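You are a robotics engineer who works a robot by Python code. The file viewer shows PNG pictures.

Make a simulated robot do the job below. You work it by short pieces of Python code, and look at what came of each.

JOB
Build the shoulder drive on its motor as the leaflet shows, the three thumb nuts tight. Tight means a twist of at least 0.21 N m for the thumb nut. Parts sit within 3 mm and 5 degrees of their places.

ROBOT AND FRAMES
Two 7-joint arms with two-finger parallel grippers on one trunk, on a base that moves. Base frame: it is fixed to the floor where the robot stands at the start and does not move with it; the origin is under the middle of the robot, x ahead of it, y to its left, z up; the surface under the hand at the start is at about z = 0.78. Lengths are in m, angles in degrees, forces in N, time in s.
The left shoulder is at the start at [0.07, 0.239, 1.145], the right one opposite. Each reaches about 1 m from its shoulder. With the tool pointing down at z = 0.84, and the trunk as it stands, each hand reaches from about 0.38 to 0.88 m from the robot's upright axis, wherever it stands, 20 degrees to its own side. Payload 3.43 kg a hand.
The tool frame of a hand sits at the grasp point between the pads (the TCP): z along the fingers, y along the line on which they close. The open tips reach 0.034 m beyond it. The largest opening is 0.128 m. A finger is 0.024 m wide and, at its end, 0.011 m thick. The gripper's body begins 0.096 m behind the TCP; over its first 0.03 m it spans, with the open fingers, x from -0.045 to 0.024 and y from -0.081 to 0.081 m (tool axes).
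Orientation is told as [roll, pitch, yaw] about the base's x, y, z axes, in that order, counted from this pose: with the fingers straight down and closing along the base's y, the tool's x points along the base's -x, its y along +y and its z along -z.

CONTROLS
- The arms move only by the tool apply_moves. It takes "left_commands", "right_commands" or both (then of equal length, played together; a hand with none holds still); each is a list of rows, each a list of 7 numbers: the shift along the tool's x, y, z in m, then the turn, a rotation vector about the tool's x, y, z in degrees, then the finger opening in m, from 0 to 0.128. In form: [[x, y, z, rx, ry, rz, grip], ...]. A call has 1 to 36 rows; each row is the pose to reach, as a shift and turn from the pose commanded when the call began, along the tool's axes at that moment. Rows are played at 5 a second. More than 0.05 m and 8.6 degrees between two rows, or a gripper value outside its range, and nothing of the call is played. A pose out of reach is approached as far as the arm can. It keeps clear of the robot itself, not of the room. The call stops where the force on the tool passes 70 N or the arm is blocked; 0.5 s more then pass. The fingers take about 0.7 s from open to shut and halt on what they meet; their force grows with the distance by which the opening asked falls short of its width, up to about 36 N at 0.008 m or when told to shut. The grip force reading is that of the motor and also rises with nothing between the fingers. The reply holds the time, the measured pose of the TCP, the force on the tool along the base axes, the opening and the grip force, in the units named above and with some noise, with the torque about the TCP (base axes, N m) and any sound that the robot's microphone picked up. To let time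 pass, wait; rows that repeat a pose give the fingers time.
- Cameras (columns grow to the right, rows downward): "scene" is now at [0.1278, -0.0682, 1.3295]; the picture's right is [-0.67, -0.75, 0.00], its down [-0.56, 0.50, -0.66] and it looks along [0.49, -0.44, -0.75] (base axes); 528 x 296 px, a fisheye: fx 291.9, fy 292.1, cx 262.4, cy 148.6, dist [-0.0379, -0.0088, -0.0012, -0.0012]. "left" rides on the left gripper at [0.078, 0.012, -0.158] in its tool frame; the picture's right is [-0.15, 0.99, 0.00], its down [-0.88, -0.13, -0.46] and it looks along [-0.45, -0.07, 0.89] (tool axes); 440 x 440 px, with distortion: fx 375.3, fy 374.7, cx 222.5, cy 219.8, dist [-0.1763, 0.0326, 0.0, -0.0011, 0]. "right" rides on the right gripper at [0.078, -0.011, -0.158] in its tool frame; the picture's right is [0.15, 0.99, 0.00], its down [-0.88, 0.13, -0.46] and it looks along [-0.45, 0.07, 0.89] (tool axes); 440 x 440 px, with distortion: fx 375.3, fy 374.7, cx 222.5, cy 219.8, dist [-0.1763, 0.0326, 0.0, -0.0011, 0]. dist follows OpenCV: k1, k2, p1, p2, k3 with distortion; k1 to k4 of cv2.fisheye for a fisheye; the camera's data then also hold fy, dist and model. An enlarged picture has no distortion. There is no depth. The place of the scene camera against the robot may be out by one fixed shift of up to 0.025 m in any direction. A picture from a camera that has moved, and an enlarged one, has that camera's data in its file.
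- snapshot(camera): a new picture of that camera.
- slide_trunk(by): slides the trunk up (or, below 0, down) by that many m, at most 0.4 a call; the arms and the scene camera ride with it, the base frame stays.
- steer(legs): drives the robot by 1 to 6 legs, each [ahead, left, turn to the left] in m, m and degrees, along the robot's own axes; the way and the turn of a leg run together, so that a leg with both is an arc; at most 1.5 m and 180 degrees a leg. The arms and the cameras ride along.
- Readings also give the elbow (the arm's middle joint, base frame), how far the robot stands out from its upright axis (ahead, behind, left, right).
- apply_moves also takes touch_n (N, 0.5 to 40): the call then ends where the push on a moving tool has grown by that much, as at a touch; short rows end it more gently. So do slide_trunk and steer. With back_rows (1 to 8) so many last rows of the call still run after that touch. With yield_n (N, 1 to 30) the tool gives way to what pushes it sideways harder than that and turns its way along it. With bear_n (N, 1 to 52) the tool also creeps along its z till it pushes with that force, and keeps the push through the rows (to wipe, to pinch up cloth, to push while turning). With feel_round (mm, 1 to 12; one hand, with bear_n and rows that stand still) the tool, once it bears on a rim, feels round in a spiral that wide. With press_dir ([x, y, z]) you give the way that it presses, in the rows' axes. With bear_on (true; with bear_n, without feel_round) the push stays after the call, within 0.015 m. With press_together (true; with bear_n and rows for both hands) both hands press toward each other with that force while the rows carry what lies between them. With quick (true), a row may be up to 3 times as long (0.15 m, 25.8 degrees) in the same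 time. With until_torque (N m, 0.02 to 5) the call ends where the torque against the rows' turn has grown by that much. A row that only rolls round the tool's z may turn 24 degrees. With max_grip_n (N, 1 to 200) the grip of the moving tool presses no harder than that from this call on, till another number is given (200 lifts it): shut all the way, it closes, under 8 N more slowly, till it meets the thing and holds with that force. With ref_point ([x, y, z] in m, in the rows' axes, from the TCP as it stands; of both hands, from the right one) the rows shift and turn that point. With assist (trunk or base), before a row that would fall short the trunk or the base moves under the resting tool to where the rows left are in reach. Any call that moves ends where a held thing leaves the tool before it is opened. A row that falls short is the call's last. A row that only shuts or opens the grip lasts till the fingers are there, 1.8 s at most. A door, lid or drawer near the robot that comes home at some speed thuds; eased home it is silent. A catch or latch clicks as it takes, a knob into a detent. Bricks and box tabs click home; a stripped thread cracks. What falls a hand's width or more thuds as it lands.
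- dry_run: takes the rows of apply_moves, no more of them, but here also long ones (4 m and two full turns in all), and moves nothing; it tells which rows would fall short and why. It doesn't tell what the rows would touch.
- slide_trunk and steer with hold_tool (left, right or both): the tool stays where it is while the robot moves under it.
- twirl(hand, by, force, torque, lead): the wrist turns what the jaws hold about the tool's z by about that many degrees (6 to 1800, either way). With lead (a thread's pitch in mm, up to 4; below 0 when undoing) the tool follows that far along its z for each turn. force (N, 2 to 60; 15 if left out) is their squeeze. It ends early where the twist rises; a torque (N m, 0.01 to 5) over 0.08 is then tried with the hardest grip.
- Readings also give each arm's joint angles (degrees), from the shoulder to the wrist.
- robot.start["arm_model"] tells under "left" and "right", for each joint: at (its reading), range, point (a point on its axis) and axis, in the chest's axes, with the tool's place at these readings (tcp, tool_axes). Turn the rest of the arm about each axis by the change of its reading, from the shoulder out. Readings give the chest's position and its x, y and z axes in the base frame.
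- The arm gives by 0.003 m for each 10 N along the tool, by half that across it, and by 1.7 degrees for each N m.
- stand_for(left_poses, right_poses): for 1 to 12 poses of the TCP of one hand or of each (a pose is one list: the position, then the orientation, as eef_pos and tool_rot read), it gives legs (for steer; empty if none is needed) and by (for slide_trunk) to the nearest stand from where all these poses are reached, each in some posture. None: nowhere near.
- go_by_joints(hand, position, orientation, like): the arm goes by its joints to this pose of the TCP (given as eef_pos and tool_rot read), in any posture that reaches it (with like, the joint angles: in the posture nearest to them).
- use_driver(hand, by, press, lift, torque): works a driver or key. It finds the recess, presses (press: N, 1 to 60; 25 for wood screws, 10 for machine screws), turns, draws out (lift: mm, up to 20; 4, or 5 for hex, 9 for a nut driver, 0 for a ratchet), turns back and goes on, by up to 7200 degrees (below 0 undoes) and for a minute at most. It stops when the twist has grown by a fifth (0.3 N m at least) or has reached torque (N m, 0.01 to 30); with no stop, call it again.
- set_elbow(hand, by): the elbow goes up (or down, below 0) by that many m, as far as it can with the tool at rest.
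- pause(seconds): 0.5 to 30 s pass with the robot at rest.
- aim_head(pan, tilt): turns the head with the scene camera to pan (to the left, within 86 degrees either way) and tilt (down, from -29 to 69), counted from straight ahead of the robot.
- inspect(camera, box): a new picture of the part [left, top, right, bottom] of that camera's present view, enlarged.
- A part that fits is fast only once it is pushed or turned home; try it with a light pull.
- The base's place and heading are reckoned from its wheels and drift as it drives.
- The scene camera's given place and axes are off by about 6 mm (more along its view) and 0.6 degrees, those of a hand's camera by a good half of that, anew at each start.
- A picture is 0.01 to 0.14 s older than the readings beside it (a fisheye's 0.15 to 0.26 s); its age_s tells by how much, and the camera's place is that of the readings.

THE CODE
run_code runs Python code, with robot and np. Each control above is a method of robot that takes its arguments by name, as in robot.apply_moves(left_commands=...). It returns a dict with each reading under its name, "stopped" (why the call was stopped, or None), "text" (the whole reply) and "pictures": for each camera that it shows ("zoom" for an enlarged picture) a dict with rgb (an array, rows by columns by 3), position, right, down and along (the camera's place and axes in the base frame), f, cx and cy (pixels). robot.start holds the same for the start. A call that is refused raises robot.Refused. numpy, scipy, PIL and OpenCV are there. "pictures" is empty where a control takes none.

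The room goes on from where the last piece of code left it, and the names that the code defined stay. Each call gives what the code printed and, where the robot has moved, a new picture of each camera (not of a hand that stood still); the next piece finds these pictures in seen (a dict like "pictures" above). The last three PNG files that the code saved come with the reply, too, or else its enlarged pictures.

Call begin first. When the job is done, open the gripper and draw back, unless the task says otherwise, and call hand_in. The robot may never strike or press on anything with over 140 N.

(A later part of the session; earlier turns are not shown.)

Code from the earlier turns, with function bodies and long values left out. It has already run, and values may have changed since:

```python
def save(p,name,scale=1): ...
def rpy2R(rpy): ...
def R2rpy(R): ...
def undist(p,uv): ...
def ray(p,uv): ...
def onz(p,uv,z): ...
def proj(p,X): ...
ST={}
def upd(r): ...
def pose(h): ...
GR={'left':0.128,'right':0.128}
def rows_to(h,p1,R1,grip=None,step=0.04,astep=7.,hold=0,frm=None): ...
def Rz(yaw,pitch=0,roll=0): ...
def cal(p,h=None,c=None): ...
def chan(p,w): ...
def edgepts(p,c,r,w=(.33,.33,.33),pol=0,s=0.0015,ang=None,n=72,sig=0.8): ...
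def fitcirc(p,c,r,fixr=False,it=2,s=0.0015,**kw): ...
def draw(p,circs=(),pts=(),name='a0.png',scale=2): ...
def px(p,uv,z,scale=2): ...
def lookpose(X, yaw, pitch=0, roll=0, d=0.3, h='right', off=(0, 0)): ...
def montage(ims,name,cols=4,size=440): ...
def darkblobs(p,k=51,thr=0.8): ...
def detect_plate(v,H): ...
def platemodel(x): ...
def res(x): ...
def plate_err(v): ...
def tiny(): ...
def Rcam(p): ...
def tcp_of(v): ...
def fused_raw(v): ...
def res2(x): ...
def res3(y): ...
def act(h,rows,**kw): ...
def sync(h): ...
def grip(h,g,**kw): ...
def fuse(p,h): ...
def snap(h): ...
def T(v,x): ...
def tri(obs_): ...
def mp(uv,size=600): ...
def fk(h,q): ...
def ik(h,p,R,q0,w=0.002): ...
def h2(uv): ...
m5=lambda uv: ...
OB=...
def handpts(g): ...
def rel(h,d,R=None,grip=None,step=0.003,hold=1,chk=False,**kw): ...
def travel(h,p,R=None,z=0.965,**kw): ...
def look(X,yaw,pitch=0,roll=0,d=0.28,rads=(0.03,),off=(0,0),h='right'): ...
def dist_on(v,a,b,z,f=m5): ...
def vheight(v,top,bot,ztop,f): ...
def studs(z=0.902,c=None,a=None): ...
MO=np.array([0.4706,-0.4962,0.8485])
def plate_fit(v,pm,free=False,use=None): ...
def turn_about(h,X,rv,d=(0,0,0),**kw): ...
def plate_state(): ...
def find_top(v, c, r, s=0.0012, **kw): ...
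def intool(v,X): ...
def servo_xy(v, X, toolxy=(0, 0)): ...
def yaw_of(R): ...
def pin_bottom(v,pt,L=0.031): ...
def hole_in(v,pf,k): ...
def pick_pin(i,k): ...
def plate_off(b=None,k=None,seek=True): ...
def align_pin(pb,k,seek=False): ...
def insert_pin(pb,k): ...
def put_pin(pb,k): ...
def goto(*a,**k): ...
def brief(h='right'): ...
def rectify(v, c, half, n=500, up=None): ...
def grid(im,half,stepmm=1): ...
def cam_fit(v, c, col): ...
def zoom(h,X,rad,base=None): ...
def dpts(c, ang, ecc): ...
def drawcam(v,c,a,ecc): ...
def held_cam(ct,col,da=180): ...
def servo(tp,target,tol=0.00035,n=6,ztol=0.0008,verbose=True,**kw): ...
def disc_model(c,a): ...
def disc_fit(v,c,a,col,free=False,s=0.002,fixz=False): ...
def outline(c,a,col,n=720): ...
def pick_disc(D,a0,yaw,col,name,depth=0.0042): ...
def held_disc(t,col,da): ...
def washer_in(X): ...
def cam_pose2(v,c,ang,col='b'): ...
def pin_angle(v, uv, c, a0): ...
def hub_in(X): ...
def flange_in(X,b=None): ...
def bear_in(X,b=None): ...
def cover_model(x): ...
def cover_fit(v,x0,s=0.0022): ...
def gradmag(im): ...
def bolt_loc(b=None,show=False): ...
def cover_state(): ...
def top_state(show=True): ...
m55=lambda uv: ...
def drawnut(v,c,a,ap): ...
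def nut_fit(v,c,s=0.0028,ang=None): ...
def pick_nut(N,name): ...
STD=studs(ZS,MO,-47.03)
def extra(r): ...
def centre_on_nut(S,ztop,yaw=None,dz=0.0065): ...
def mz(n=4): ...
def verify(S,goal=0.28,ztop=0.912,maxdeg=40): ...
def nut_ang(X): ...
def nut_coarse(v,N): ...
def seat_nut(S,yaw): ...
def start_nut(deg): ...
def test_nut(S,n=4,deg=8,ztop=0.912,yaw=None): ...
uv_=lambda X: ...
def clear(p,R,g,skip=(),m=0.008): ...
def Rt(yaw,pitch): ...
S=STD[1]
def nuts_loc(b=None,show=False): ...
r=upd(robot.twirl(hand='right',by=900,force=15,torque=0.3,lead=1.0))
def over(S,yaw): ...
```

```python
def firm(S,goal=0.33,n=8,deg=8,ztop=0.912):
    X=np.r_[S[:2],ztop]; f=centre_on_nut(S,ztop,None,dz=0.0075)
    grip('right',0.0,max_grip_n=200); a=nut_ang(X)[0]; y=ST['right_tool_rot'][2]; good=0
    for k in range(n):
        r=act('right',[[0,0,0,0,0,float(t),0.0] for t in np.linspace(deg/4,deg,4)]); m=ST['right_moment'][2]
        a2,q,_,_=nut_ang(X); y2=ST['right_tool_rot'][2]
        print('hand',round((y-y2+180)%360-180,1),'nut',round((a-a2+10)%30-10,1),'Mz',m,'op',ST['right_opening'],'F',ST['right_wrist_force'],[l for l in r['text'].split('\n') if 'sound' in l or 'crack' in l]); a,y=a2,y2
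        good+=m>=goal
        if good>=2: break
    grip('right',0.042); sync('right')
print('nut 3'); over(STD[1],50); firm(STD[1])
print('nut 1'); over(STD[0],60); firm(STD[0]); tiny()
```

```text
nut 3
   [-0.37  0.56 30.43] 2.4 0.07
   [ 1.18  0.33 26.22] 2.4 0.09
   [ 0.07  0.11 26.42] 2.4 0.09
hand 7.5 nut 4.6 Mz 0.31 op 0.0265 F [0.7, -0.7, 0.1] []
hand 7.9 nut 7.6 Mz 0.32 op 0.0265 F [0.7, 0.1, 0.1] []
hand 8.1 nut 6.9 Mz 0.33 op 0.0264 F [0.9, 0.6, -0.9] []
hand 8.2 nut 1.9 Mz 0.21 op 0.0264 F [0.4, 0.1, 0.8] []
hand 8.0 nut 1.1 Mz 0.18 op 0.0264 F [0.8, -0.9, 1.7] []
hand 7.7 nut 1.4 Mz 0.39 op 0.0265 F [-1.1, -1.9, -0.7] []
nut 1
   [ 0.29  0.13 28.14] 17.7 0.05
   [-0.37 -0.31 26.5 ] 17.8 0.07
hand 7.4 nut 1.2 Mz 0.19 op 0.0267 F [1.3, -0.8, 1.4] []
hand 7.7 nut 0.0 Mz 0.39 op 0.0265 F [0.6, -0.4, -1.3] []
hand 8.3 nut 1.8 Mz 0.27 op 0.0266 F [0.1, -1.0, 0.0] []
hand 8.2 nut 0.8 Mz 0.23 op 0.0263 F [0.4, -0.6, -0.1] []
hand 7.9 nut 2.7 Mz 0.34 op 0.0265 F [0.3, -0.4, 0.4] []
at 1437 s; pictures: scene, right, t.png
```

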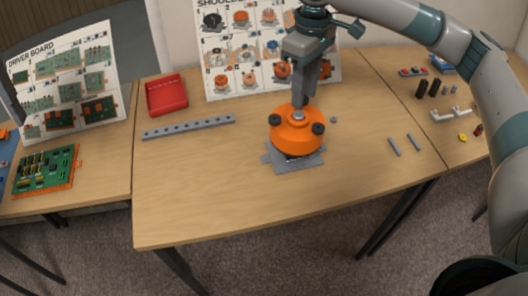

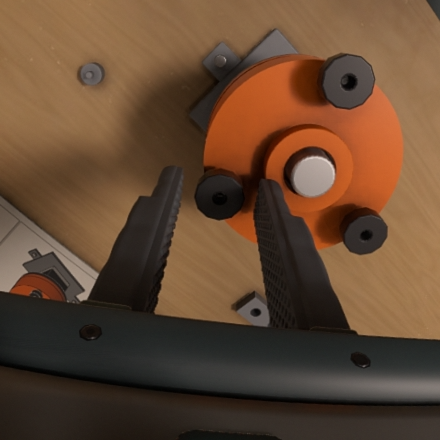

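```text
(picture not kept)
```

```python
rel('right',[0,0,0.05],step=0.008,hold=0); OB['nutC']=(STD[1][0],STD[1][1],0.015,0.913)
goto('right',[0.48,-0.55,1.0],Rz(73),grip=0.128)
X=np.r_[MO[:2],0.885]
s1=look(X,73,-48,0,0.34,(0.075,))[0]; print(ST['right_joint angles']); brief()
goto('right',[0.46,-0.56,1.03],Rz(73),step=0.03)
s2=look(X,-17,18,0,0.33,(0.08,))[0]
for j in range(3):
    Xn=np.r_[STD[j][:2],0.912]; f=nut_fit(s2,Xn,s=0.002); f1=nut_fit(s1,Xn,s=0.002); print(j,((f[0]-Xn)*1000).round(1),f[3],((f1[0]-Xn)*1000).round(1),f1[3])
save(s1,'a0.png',2); save(s2,'a1.png',1.5)
```

```text
[63.2, 70.8, -61.4, 97.9, 126.3, -74.7, -69.9]
right p [ 0.4345 -0.6415  0.9576] rpy [0.0, -48.0, 73.4] F [0.1, 0.6, -0.8] M [0.0, 0.0, -0.03] op 0.1282 gf 0.0 t 1443.9
0 [-0.6 -0.4  0. ] 0.07 [-0.5 -0.9  0. ] 0.31
1 [-0.4 -0.8  0. ] 0.06 [ 0.1 -3.1  0. ] 0.41
2 [-0.2 -0.5  0. ] 0.11 [-0.5 -2.8  0. ] 0.35
at 1449 s; pictures: scene, right, a0.png, a1.png
```

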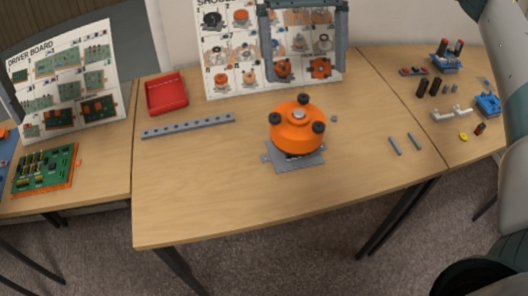

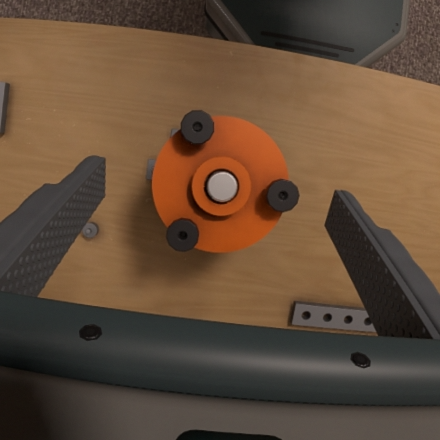

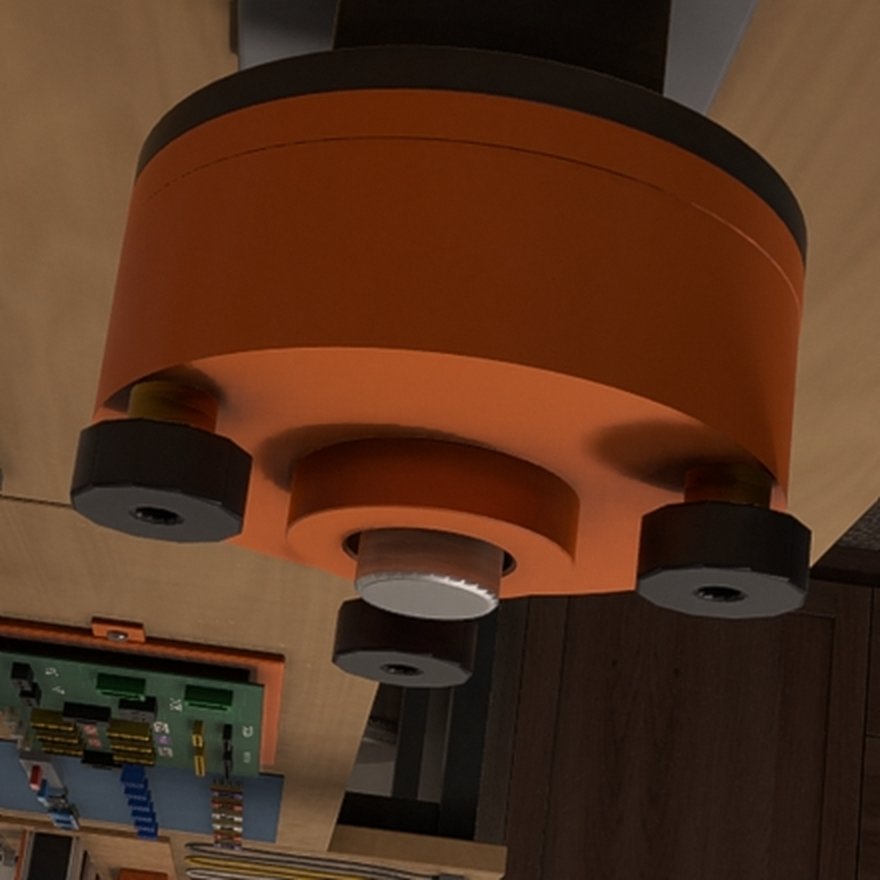

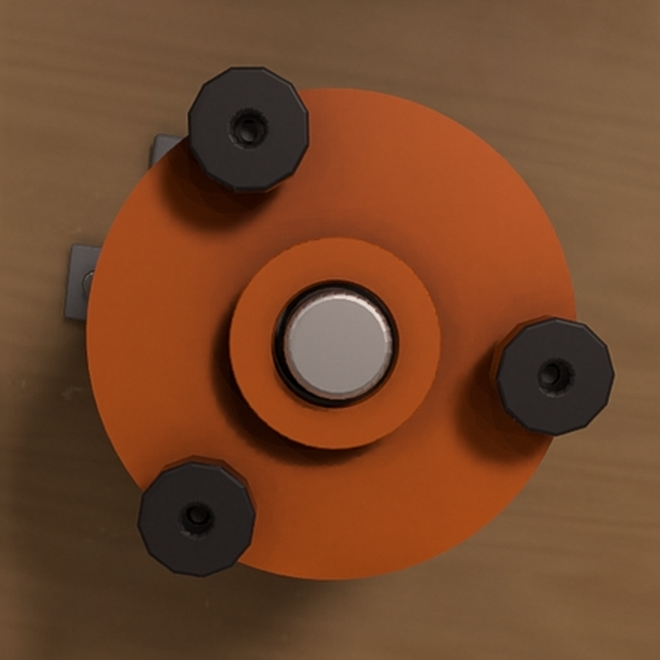

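```python
q=lambda uv,s:(np.array(uv,float)+.5)/s-.5
for a,b_ in(((156,515),(197,516)),((401,668),(554,376)),((719,593),(248,129)),((427,597),(339,346))):
    print(tri([(s1,q(a,2)),(s2,q(b_,1.5))]))
goto('right',[0.44,-0.62,1.08],Rz(-17),grip=0.128,step=0.03); goto('right',[0.34,-0.72,1.08],Rz(-17),step=0.03,hold=2); brief(); brief('left')
zs=fuse(robot.inspect(camera='scene',box=[120,0,440,260])['pictures']['zoom'],'scene'); save(zs,'a0.png',1.7)
```

```text
(array([ 0.5052, -0.5345,  0.9121]), array([0.54, 0.54]))
(array([ 0.4853, -0.4474,  0.9122]), array([0.12, 0.12]))
(array([ 0.4198, -0.5084,  0.9122]), array([0.02, 0.02]))
(array([ 0.4705, -0.4956,  0.9117]), array([0.17, 0.17]))
right p [ 0.3411 -0.7208  1.0784] rpy [0.3, 0.0, -16.8] F [-0.7, 0.3, 0.1] M [0.0, -0.02, 0.0] op 0.1282 gf 0.0 t 1452.6
left p [0.5502 0.0502 1.1402] rpy [0.0, 0.2, -17.1] F [1.0, 0.6, 0.4] M [-0.01, 0.01, 0.02] op 0.1279 gf 0.0 t 1452.6
at 1453 s; pictures: scene, right, a0.png
```

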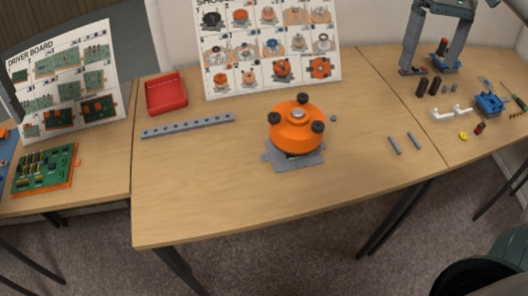

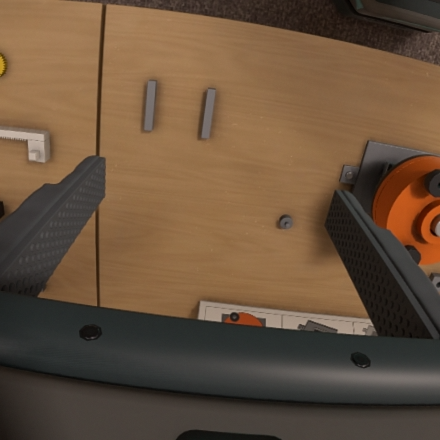

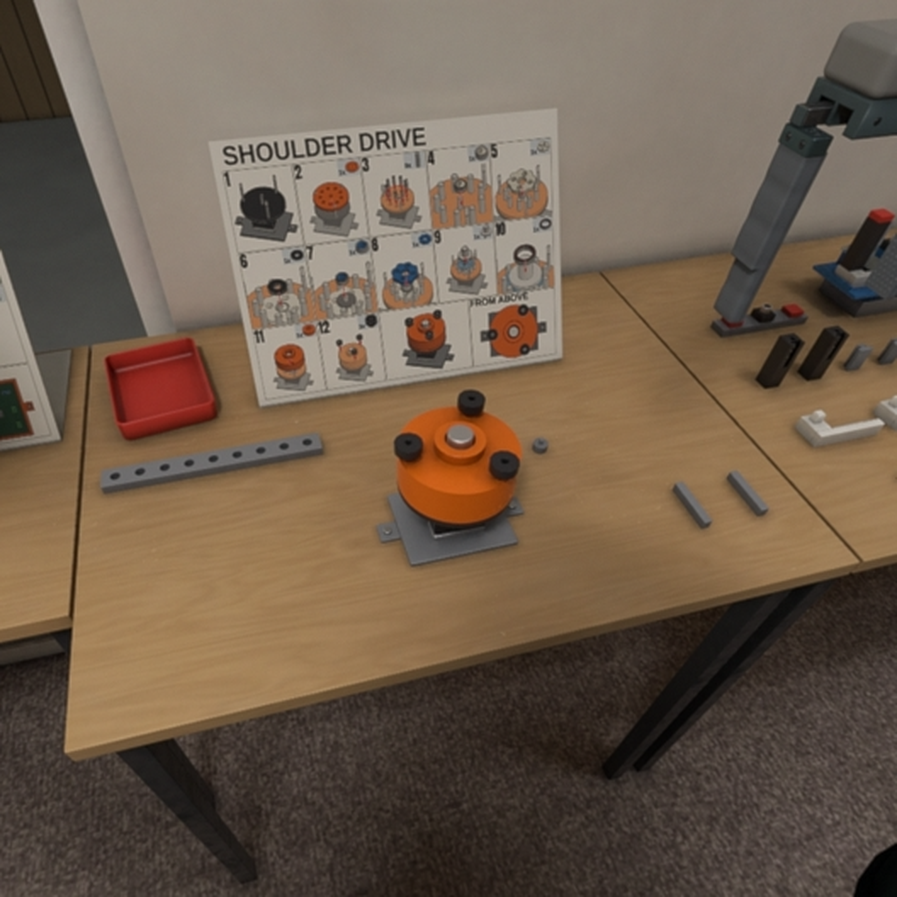

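Request:
hand_in()

```text
Handed in.
```

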